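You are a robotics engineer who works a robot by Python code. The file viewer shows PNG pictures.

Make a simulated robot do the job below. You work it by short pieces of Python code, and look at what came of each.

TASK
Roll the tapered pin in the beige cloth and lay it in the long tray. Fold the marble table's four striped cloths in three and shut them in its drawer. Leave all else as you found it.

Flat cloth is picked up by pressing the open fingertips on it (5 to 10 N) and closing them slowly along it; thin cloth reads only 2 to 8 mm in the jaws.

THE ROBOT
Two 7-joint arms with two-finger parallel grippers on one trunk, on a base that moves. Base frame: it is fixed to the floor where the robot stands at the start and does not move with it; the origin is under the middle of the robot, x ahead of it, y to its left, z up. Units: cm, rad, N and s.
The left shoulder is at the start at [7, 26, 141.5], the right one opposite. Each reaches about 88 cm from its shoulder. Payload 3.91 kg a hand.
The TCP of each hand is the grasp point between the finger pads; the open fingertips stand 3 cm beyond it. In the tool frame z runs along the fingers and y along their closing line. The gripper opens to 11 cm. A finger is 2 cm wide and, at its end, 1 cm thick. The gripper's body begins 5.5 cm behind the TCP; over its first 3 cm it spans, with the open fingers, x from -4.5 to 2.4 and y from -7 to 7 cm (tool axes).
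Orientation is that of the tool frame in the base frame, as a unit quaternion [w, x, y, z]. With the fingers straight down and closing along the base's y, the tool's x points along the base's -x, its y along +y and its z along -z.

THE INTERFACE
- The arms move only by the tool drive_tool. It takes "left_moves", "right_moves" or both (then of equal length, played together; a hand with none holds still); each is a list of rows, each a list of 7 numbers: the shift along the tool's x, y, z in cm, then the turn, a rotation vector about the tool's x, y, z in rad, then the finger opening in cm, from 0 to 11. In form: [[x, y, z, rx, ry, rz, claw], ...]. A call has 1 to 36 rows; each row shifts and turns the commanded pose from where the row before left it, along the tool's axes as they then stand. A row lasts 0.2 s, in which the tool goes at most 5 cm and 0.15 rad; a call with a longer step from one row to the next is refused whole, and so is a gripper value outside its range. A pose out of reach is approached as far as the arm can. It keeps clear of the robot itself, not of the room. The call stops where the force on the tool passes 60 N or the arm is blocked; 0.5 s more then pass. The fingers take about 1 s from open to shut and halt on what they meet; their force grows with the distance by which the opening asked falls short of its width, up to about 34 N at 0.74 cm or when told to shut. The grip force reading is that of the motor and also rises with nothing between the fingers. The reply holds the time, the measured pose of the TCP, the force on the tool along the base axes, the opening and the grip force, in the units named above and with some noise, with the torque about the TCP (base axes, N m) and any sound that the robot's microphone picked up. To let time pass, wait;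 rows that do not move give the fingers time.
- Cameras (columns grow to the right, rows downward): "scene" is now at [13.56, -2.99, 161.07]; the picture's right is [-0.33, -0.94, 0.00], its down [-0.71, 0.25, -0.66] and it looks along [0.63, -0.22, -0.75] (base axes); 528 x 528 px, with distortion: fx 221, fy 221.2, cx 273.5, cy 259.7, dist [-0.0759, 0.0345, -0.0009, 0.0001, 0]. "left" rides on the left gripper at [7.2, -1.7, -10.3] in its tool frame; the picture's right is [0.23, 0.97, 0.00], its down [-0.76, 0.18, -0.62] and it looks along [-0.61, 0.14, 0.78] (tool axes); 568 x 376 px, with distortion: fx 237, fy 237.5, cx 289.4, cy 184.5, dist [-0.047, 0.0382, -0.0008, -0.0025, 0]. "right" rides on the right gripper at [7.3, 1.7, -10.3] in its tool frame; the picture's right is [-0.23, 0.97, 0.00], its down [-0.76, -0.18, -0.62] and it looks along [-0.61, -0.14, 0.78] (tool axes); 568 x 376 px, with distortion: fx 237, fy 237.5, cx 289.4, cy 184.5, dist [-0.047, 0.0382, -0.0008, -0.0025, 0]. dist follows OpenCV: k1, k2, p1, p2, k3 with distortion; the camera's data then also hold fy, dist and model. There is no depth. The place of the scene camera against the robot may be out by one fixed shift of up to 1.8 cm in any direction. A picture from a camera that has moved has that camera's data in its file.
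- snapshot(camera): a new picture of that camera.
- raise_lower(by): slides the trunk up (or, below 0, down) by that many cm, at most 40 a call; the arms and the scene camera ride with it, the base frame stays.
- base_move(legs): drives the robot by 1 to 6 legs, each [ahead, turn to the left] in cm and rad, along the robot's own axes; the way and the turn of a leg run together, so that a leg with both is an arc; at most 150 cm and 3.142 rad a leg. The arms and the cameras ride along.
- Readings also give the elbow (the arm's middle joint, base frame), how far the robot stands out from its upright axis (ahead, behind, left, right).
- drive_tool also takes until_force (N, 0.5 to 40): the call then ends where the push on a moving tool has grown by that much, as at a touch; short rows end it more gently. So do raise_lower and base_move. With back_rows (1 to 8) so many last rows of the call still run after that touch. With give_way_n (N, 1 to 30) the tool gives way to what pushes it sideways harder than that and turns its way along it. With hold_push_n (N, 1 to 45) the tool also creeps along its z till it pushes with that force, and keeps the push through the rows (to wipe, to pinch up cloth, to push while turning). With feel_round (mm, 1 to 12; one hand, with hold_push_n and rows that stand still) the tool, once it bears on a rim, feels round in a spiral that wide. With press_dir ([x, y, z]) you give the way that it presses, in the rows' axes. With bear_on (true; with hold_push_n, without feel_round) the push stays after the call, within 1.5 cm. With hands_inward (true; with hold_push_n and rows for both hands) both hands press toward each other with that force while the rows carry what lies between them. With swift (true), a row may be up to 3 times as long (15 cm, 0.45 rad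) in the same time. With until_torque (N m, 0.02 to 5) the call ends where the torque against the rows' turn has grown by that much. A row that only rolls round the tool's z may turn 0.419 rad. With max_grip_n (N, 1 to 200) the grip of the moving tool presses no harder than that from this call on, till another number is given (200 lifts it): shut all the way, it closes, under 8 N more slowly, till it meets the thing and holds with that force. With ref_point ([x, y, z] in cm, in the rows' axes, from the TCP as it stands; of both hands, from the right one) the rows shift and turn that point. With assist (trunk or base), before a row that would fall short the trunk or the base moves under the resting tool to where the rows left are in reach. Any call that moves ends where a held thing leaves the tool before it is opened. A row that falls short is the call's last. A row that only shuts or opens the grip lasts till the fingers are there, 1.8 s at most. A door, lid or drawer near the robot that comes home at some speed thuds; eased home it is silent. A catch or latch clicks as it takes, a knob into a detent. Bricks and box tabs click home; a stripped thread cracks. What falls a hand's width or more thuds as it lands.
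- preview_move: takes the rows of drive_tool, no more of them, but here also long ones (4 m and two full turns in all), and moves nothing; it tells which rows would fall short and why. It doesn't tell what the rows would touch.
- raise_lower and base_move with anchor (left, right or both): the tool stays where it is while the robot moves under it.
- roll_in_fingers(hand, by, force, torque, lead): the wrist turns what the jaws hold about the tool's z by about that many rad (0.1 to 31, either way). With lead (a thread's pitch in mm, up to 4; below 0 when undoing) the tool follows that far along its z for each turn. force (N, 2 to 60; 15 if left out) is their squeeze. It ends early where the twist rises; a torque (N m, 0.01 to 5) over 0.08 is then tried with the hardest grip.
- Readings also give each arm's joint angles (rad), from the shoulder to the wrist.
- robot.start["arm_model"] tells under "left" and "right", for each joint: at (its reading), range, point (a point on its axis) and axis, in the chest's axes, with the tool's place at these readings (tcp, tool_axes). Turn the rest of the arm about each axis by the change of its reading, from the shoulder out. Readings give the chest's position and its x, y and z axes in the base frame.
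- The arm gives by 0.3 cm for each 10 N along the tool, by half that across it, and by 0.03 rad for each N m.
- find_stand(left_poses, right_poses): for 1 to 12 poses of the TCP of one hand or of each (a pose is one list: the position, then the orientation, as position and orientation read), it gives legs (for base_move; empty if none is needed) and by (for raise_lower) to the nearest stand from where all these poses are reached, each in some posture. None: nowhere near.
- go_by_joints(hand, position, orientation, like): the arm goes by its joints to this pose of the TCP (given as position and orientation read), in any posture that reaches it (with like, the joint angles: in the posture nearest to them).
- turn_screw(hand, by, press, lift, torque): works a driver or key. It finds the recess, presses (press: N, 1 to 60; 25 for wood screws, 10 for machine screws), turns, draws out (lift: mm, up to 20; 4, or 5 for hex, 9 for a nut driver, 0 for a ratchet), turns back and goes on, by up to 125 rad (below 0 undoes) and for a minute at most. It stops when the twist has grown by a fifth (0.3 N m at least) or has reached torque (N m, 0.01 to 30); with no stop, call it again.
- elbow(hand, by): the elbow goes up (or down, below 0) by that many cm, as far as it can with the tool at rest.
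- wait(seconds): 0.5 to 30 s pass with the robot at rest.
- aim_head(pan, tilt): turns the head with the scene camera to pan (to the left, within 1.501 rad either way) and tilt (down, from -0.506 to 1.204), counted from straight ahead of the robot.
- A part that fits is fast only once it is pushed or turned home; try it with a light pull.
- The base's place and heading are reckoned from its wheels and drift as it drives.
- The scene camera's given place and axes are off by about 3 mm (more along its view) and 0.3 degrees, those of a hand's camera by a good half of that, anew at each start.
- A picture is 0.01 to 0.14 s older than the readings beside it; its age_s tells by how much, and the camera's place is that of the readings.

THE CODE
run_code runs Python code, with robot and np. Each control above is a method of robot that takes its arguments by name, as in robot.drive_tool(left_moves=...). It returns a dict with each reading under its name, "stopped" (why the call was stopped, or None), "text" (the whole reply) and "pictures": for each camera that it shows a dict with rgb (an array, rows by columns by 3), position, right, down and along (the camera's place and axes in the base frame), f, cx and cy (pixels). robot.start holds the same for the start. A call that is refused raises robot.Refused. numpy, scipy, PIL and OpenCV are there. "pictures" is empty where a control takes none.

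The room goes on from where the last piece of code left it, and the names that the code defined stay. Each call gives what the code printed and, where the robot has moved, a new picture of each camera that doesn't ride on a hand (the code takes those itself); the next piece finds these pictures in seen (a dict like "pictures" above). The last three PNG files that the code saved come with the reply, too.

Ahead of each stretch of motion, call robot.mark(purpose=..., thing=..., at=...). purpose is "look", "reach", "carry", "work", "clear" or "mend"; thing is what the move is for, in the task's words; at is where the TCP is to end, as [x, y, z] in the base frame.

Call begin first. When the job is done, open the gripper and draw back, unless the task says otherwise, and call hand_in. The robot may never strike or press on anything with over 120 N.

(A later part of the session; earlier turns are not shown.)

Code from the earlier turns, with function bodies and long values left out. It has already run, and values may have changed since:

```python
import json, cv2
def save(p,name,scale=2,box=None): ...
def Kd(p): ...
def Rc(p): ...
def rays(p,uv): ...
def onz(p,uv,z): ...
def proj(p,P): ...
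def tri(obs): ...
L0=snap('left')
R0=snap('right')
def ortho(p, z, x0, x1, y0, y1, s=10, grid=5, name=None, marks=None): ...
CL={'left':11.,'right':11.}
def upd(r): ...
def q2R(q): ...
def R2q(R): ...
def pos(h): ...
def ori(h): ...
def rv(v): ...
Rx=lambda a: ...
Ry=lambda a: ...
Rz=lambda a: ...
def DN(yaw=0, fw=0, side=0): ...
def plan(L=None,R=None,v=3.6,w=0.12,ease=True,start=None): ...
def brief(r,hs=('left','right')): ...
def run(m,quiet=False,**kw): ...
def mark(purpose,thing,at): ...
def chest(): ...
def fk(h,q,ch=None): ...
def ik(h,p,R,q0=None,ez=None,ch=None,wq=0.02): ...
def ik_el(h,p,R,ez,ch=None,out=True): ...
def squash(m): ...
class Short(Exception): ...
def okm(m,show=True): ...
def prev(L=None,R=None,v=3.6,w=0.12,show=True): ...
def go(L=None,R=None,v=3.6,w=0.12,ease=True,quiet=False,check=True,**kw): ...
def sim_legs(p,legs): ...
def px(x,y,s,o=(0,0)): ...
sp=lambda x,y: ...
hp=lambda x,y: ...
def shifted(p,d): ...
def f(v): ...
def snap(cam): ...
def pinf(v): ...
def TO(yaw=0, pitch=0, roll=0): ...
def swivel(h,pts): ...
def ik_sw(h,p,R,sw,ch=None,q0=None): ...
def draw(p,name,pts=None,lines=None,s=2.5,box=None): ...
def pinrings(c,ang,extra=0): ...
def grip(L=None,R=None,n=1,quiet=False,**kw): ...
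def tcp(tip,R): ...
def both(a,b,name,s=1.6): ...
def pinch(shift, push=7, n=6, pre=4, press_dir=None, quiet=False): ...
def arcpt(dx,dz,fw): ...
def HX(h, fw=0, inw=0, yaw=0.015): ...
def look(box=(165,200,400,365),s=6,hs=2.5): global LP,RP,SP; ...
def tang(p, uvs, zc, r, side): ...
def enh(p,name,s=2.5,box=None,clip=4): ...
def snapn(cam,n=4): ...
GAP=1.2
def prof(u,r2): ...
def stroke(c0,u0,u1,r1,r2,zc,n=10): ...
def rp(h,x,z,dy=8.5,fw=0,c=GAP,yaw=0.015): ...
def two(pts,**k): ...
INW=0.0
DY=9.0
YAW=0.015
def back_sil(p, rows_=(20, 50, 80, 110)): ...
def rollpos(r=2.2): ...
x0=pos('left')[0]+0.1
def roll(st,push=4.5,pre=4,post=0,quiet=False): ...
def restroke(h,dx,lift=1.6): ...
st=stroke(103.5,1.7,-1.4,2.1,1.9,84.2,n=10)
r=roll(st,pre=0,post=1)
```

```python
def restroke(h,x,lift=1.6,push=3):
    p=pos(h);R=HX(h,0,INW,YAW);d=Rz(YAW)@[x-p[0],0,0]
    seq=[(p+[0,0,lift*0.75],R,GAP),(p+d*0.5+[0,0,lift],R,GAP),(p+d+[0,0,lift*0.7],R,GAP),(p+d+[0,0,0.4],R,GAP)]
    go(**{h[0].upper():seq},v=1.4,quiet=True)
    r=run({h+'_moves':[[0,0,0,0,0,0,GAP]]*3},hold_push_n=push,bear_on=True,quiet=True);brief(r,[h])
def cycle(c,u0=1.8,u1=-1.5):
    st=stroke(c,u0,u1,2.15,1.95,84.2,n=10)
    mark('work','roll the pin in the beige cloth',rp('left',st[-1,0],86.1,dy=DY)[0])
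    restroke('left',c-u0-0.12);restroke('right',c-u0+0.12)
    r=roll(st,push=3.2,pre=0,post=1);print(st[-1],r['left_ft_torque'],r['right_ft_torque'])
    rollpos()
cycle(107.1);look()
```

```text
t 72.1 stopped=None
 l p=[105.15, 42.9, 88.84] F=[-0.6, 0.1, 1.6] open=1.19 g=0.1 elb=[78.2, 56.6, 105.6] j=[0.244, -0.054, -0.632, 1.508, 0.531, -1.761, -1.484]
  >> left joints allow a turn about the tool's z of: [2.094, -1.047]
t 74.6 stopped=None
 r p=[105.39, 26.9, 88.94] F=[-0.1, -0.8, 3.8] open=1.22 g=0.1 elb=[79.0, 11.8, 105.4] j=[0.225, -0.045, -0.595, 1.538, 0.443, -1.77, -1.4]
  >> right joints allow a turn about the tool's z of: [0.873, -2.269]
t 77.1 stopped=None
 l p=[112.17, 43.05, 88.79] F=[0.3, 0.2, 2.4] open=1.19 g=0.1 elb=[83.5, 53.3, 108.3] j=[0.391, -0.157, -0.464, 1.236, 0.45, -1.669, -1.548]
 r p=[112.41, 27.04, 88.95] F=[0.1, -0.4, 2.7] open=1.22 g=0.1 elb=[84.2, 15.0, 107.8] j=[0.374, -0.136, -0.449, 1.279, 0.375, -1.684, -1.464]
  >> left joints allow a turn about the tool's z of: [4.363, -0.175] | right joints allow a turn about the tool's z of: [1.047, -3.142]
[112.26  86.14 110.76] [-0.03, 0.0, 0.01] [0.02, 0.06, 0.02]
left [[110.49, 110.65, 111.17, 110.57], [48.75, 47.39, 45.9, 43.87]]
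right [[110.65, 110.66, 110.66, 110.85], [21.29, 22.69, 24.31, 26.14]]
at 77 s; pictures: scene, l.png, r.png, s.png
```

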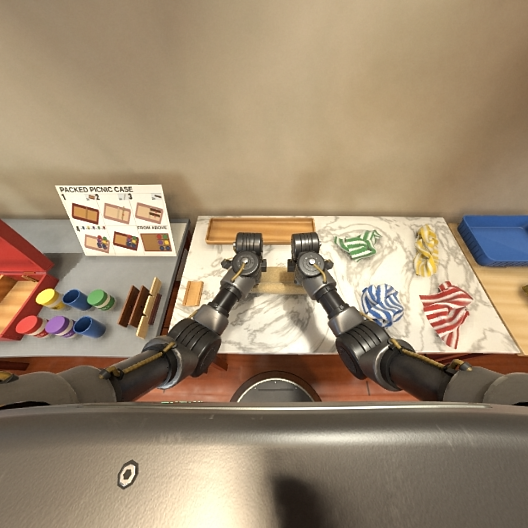

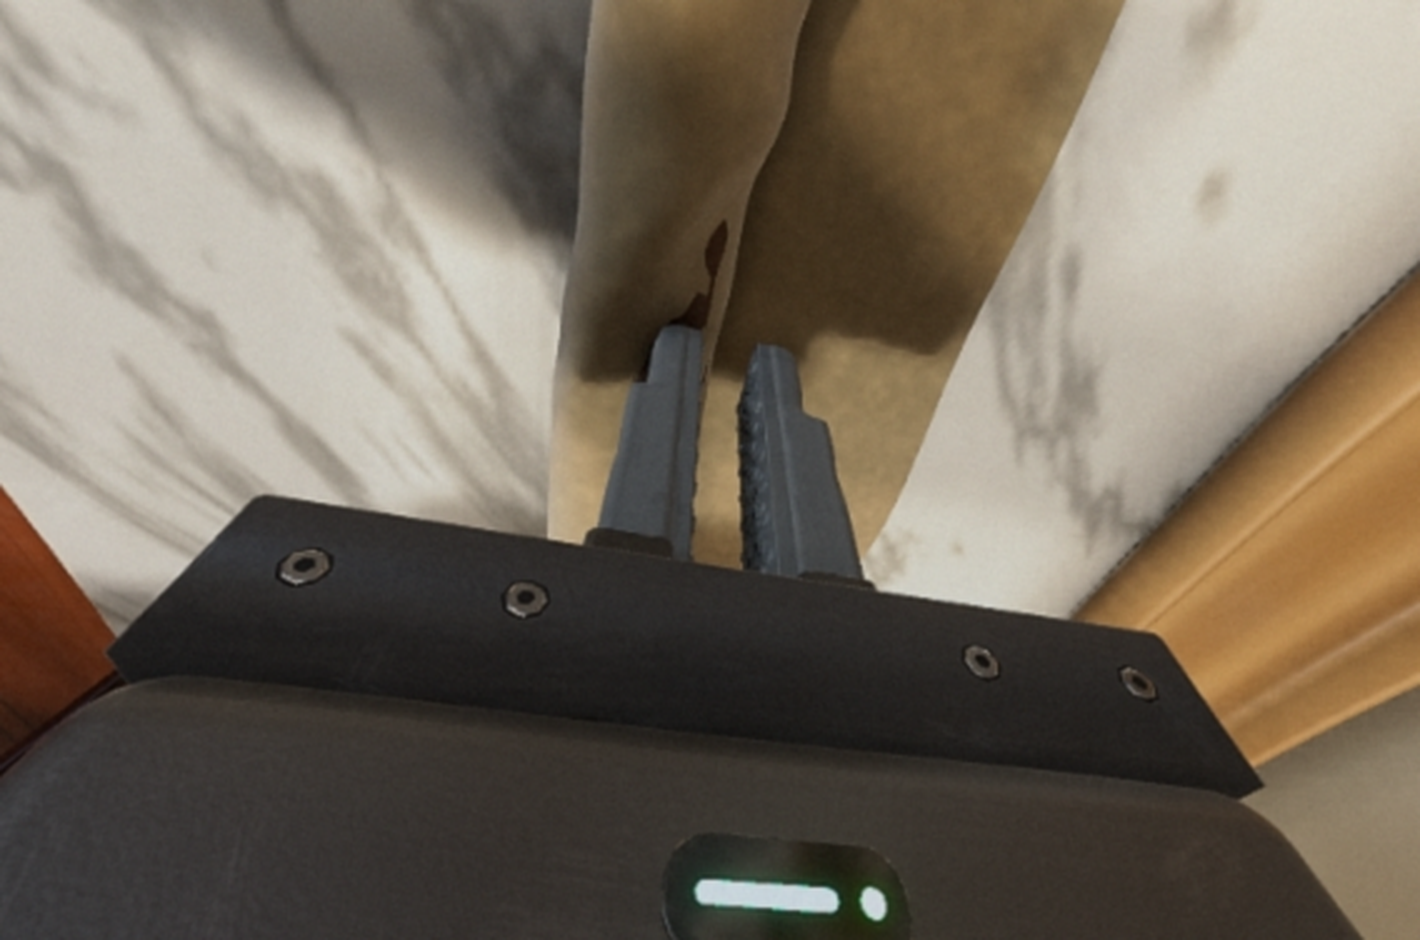

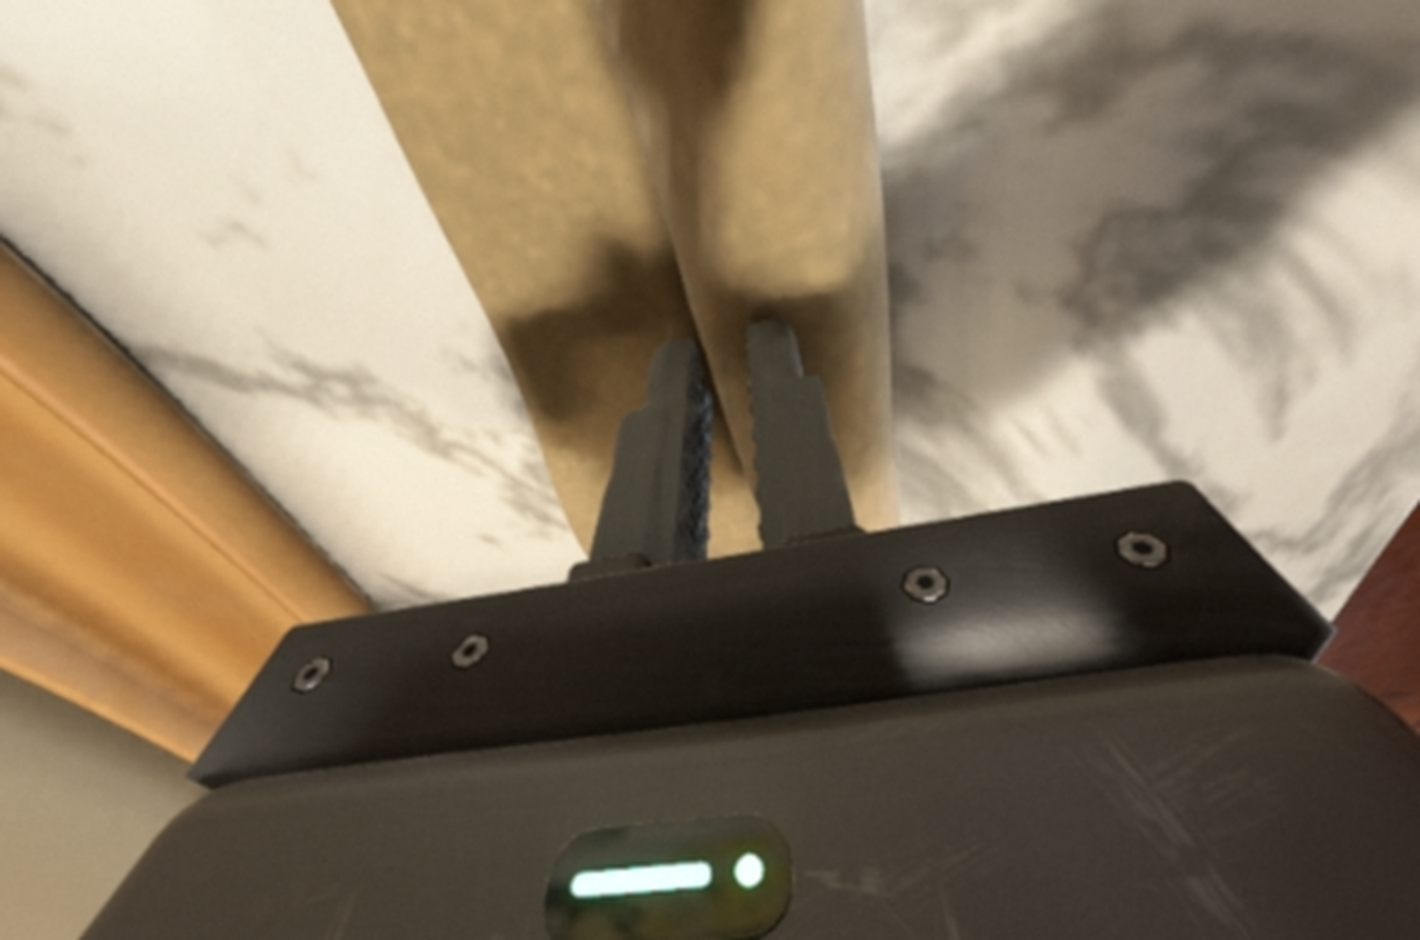

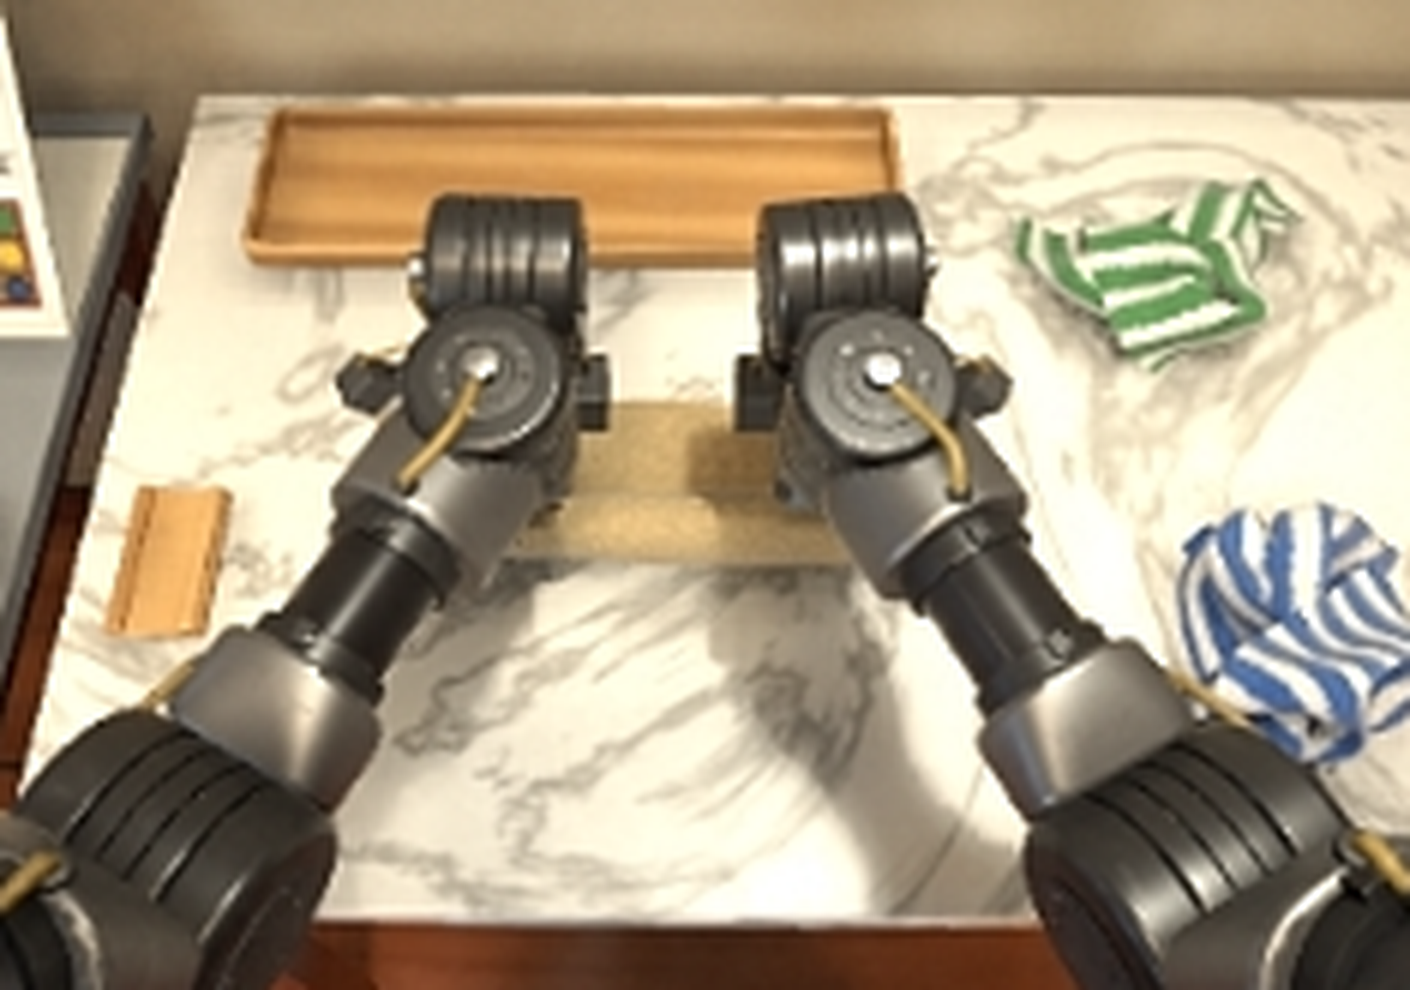

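```python
ok=prev(**two([(109,86),(116,86),(112.6,86),(120,86),(116.3,86),(123.5,86)],dy=DY),v=1.5)
print(ok)
if ok: cycle(110.7);look()
```

```text
True
t 79.5 stopped=None
 l p=[108.75, 42.94, 88.94] F=[-0.4, 0.6, 1.8] open=1.19 g=0.1 elb=[80.7, 54.9, 106.7] j=[0.309, -0.106, -0.543, 1.388, 0.466, -1.719, -1.501]
  >> left joints allow a turn about the tool's z of: [1.92, -1.92]
t 82.1 stopped=None
 r p=[108.95, 26.96, 89.0] F=[0.1, -0.5, 2.8] open=1.22 g=0.0 elb=[81.4, 13.6, 106.4] j=[0.29, -0.098, -0.503, 1.419, 0.387, -1.73, -1.422]
  >> right joints allow a turn about the tool's z of: [5.236, -2.094]
t 84.7 stopped=None
 l p=[115.65, 43.08, 88.9] F=[0.0, 0.2, 2.5] open=1.19 g=0.0 elb=[86.4, 52.2, 110.2] j=[0.48, -0.197, -0.384, 1.08, 0.379, -1.595, -1.538]
 r p=[115.87, 27.06, 88.93] F=[0.0, 0.6, 1.6] open=1.22 g=0.0 elb=[87.1, 16.4, 109.7] j=[0.463, -0.176, -0.36, 1.122, 0.316, -1.616, -1.464]
  >> left joints allow a turn about the tool's z of: [4.363, 0.0] | right joints allow a turn about the tool's z of: [0.349, -4.363]
[115.86  86.14 114.36] [-0.04, 0.04, 0.01] [0.02, -0.01, 0.01]
left [[114.05, 114.31, 114.63, 114.08], [48.8, 47.46, 45.91, 43.88]]
right [[114.27, 114.19, 114.39, 114.37], [21.3, 22.73, 24.3, 26.18]]
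at 85 s; pictures: scene, l.png, r.png, s.png
```

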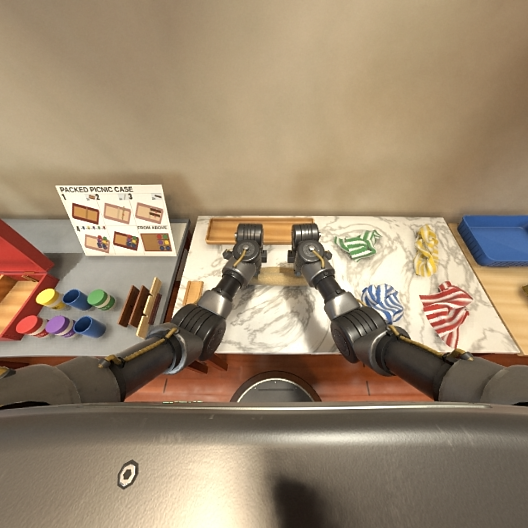

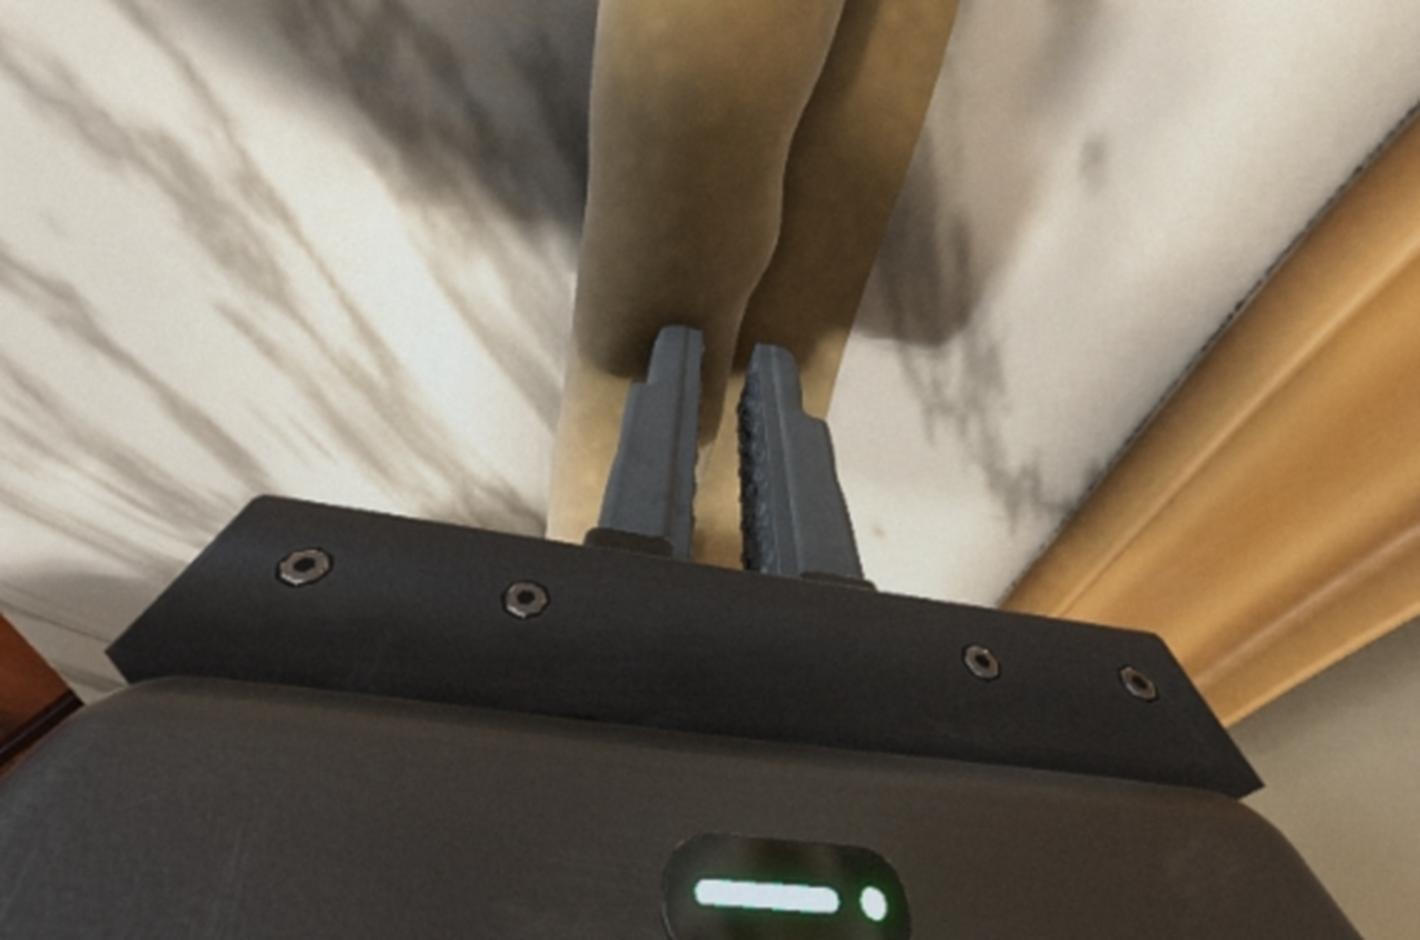

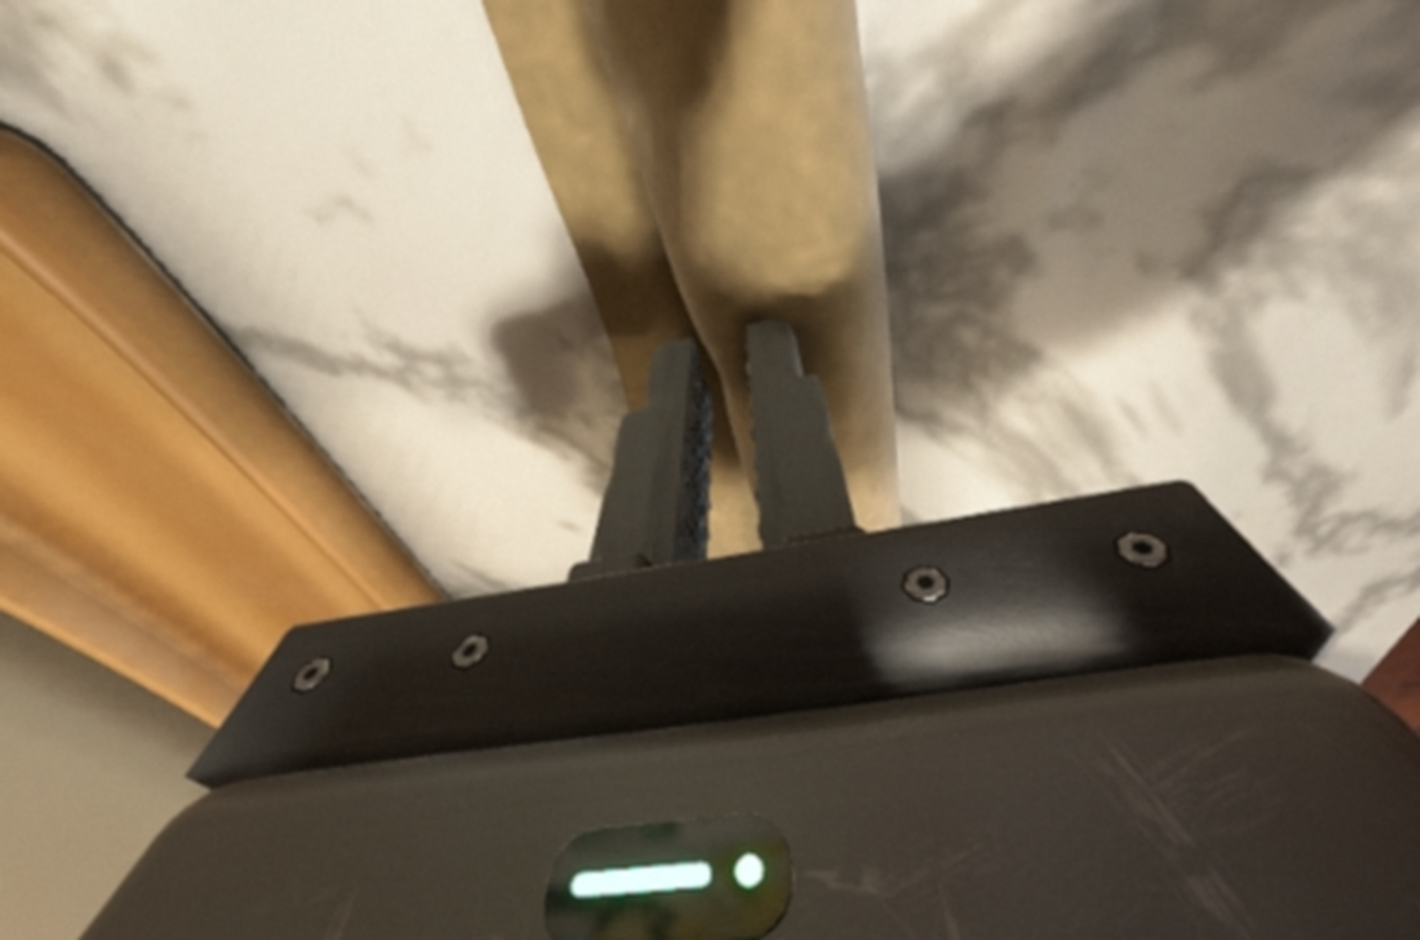

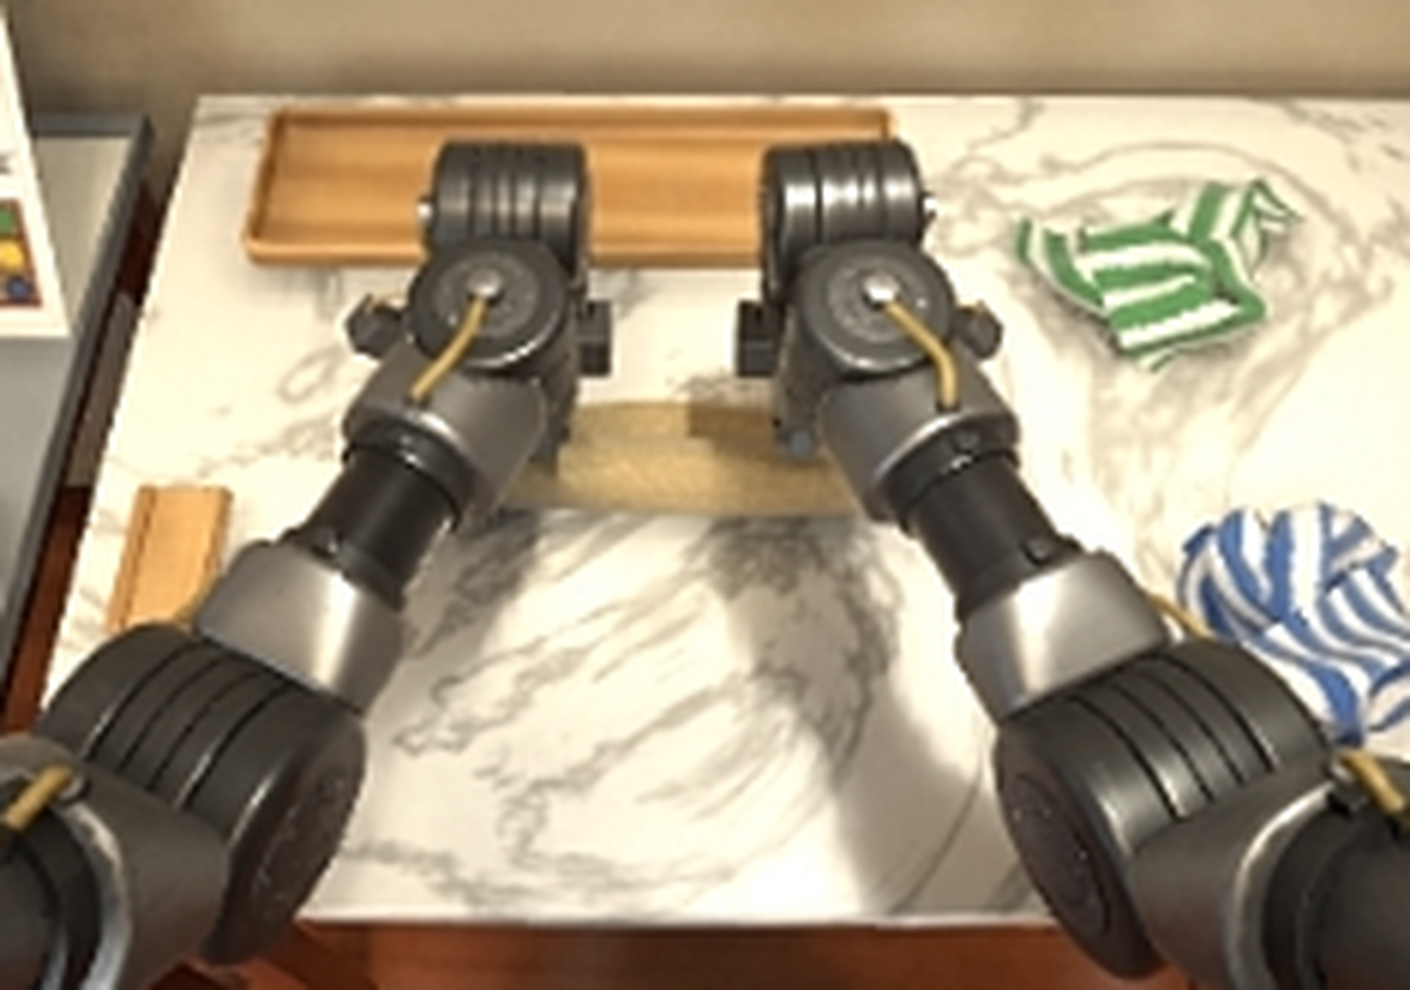

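```python
cycle(114.3,2.05,-1.9);look()
```

```text
t 87.2 stopped=None
 l p=[112.18, 43.07, 88.92] F=[-0.3, -0.2, 1.8] open=1.19 g=0.1 elb=[83.3, 53.4, 108.2] j=[0.386, -0.157, -0.443, 1.248, 0.394, -1.669, -1.513]
  >> left joints allow a turn about the tool's z of: [4.363, -0.175]
t 89.9 stopped=None
 r p=[112.37, 26.99, 88.95] F=[0.0, -0.1, 1.9] open=1.22 g=0.0 elb=[84.0, 14.9, 107.7] j=[0.367, -0.133, -0.442, 1.29, 0.33, -1.677, -1.426]
  >> right joints allow a turn about the tool's z of: [1.222, -3.142]
t 92.4 stopped=None
 l p=[120.59, 43.15, 88.96] F=[0.2, -0.1, 2.0] open=1.19 g=0.1 elb=[91.4, 50.9, 114.3] j=[0.651, -0.246, -0.251, 0.778, 0.276, -1.466, -1.513]
 r p=[120.76, 27.18, 88.88] F=[0.3, -0.1, 0.9] open=1.22 g=0.0 elb=[91.7, 17.7, 113.3] j=[0.62, -0.215, -0.272, 0.846, 0.232, -1.492, -1.443]
  >> left joints allow a turn about the tool's z of: [2.793, -0.175] | right joints allow a turn about the tool's z of: [0.524, -3.142]
[120.6   86.08 118.7 ] [-0.02, 0.01, 0.01] [-0.02, 0.03, 0.02]
left [[118.7, 118.84, 119.07, 119.03], [48.76, 47.38, 45.8, 43.89]]
right [[118.45, 118.52, 118.71, 118.93], [21.54, 22.92, 24.49, 26.31]]
at 92 s; pictures: scene, l.png, r.png, s.png
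```

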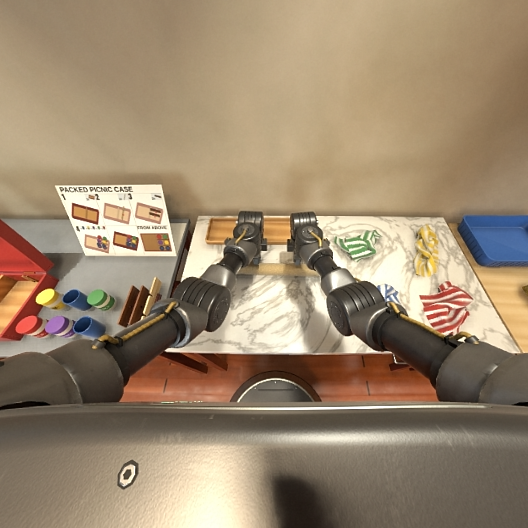

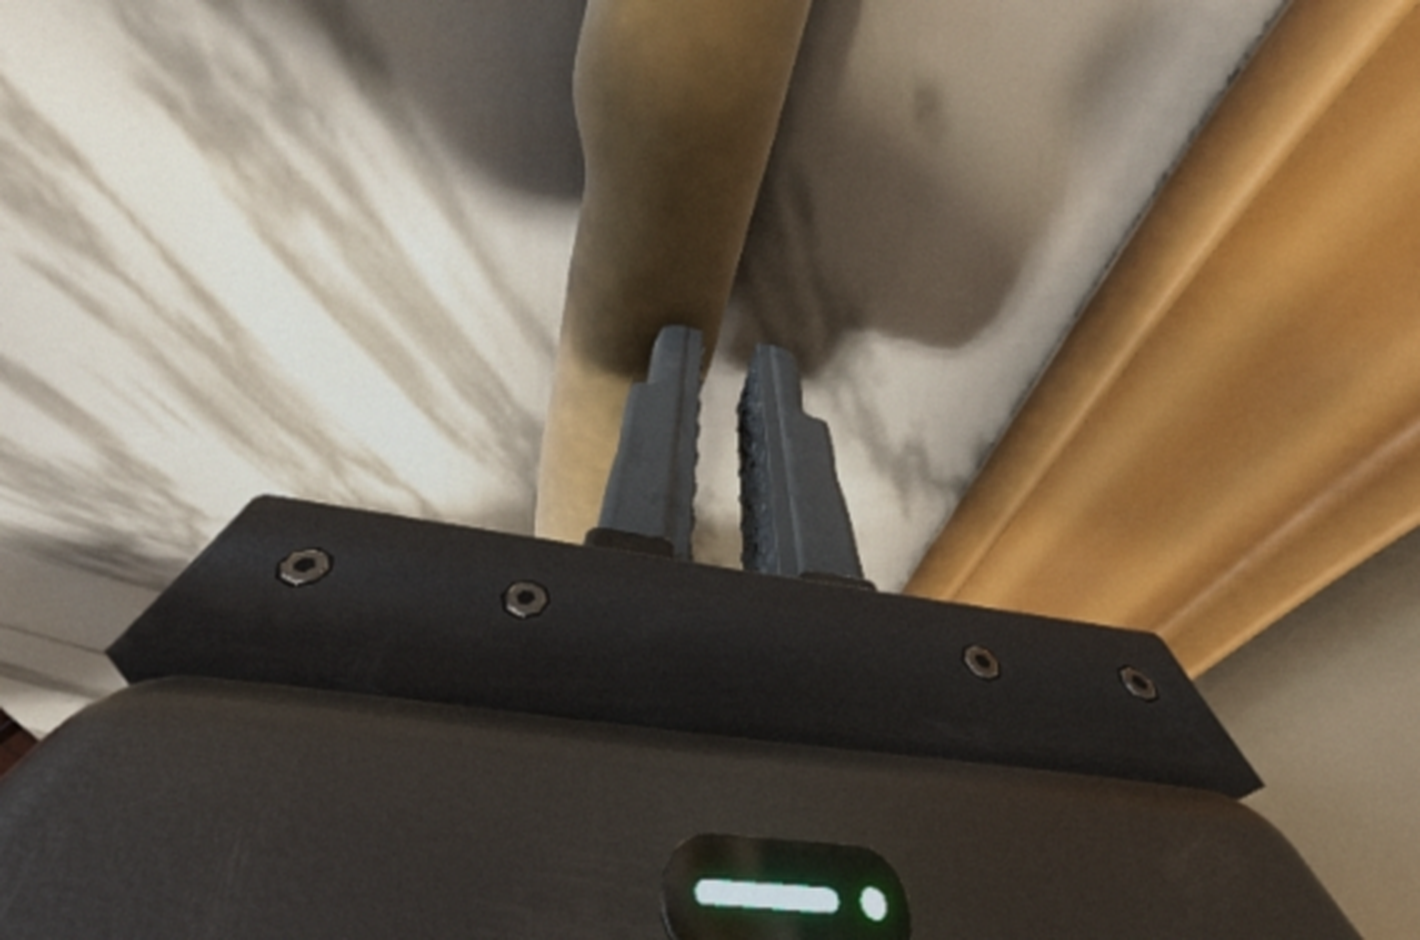

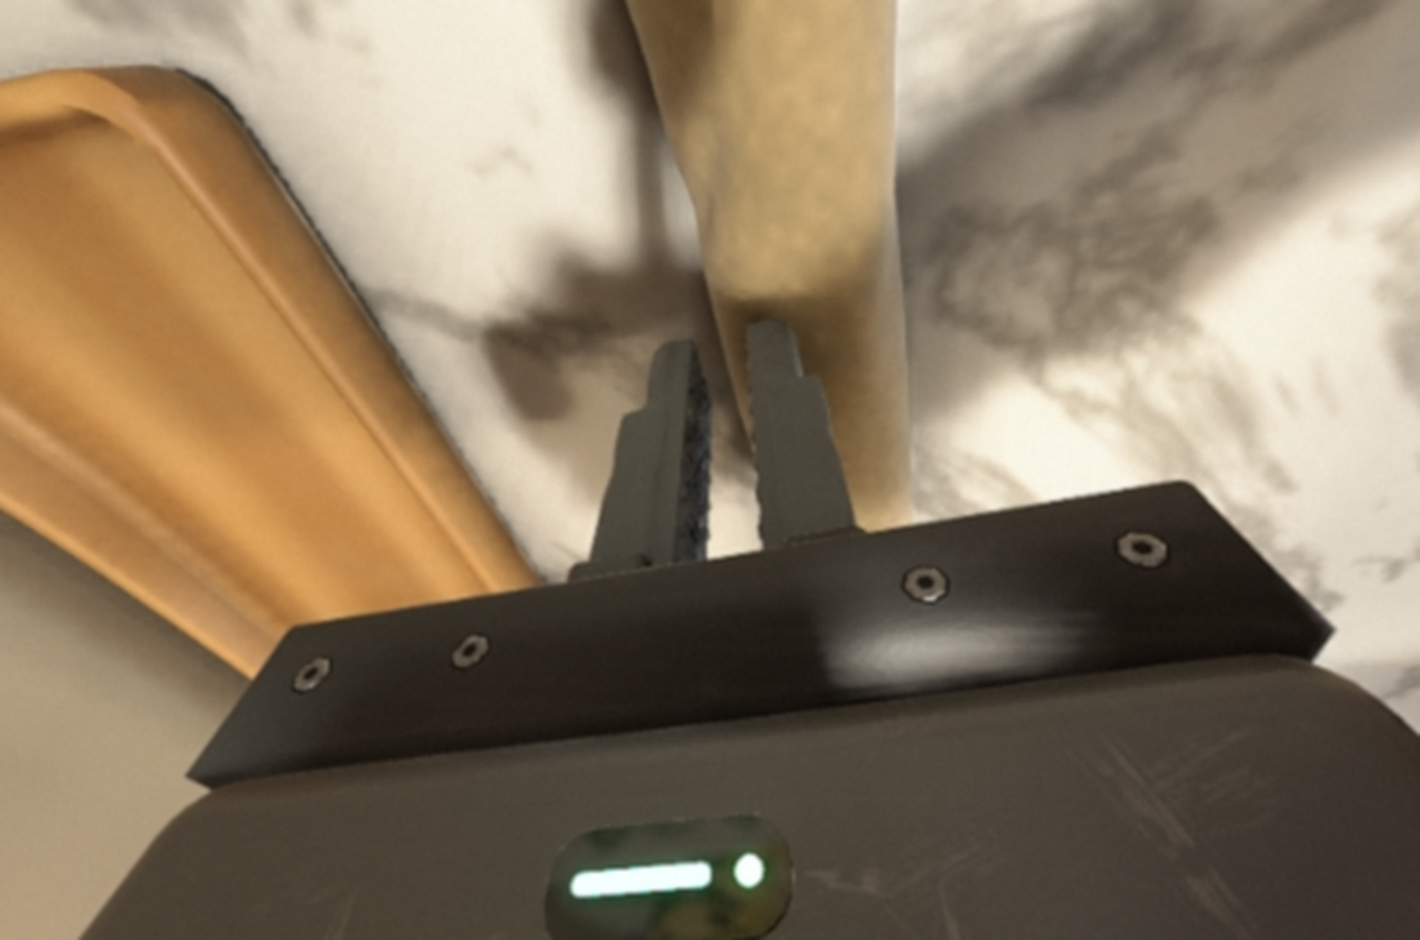

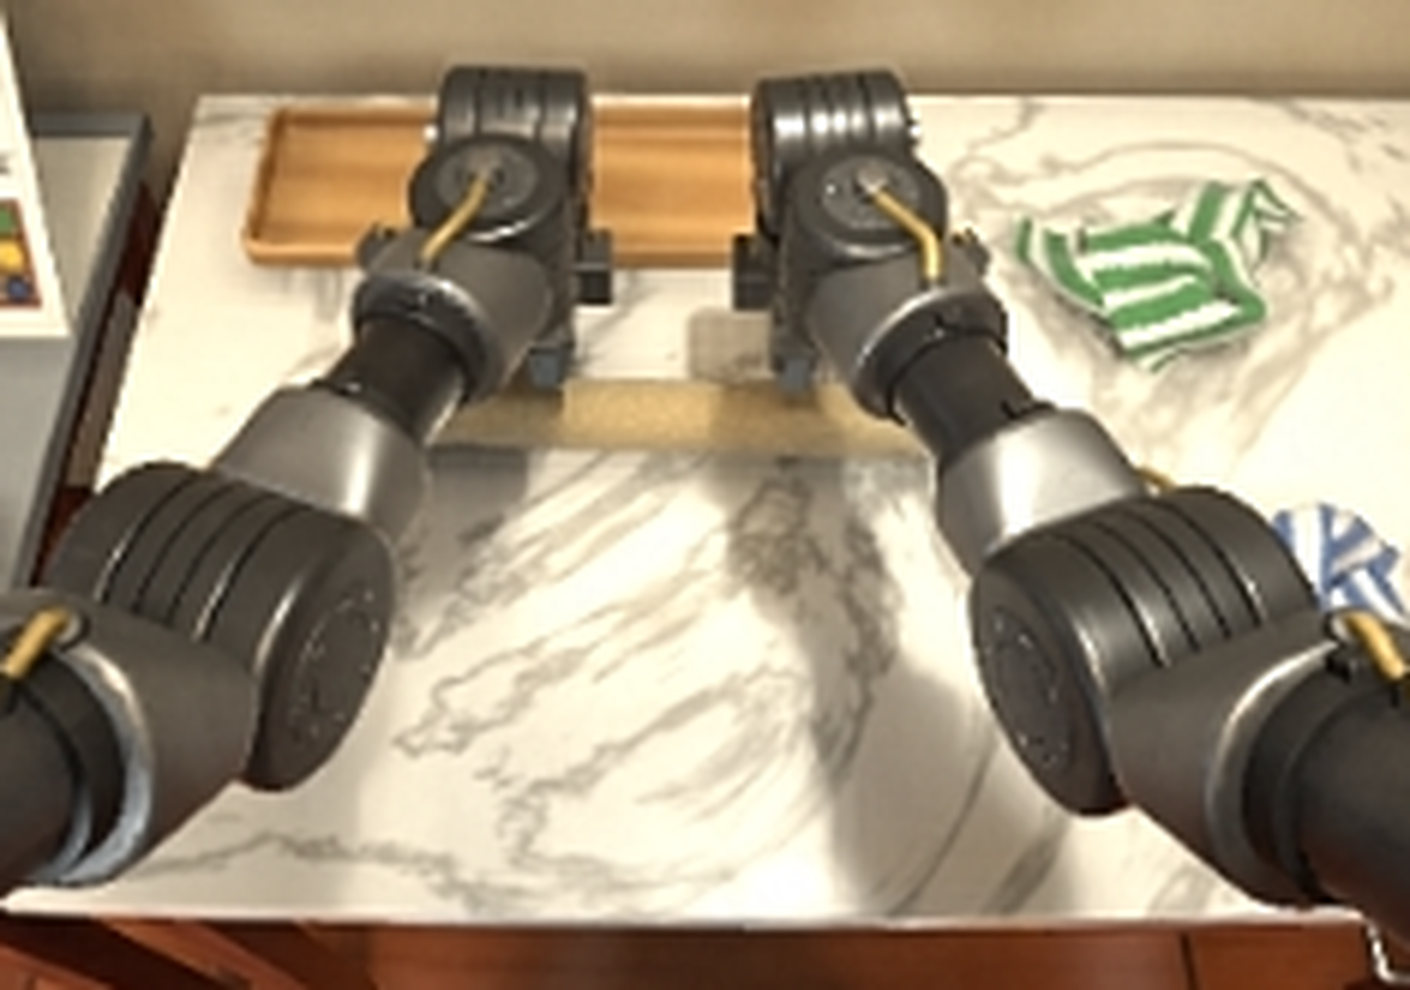

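```python
def handcam(h,p,R):
    ref=L0 if h=='left' else R0;p0=np.array(robot.start[h+'_position']);R0_=q2R(robot.start[h+'_orientation'])
    q=dict(ref);T=R@R0_.T
    q['position']=np.array(p)+T@(np.array(ref['position'])-p0)
    for k in ('right','down','along'): q[k]=T@np.array(ref[k])
    return q
cL_=handcam('left',[97.53,42.68,88.78],HX('left'));cR_=handcam('right',[97.67,26.65,88.78],HX('right'))
for c_,uv in ((cL_,[hp(275,5),hp(303,170),hp(293,128),hp(5,197)]),(cR_,[hp(1160,5),hp(1141,158),hp(1150,115),hp(1415,173)])):
    v=rays(c_,uv);o=c_['position']
    for yy in (24,44): print(yy,(o+v*((yy-o[1])/v[:,1])[:,None]).round(1).tolist())
GF=0.22
def gpose(h,c,fw,dy=8,dz=0,yaw=0.015):
    sg=1 if h=='left' else -1;R=HX(h,fw,0,yaw)
    return np.array(c,float)+Rz(yaw)@[0,dy*sg,dz]-R[:,2]*2.2,R
C=np.array([118.9,34.95,84.3])
def takeroll(h):
    p=pos(h);g_,R=gpose(h,C,GF);R1_=HX(h,0.08,0,0.015)
    mark('reach','the roll',g_)
    go(**{h[0].upper():[(p+[0,0,1.3],ori(h),1.6),(gpose(h,C,0.08,dz=4.0)[0],R1_,6.8),(gpose(h,C,0.12,dz=1.2)[0],HX(h,0.12,0,0.015),6.6),(g_,R,5.4)]},v=1.3,quiet=True)
    grip(**{h[0].upper():0},max_grip_n=12)
takeroll('left')
look()
```

```text
24 [[5.3, 24.0, -58.2], [55.0, 24.0, 29.3], [47.2, 24.0, 16.3], [46.5, 24.0, 50.9]]
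44 [[75.3, 44.0, 63.6], [86.5, 44.0, 83.4], [84.7, 44.0, 80.5], [84.6, 44.0, 88.3]]
24 [[77.2, 24.0, 66.3], [87.7, 24.0, 85.2], [86.0, 24.0, 82.2], [85.9, 24.0, 89.0]]
44 [[-4.1, 44.0, -76.1], [51.9, 44.0, 24.7], [42.5, 44.0, 8.8], [41.9, 44.0, 44.8]]
t 96.3 stopped=None
 l p=[118.16, 42.98, 86.41] F=[-0.9, 0.3, 0.0] open=3.77 g=10.4 elb=[85.1, 52.6, 109.3] j=[0.44, -0.182, -0.407, 1.054, 0.325, -1.316, -1.471]
  >> left joints allow a turn about the tool's z of: [4.363, 0.0]
at 96 s; pictures: scene, l.png, r.png, s.png
```

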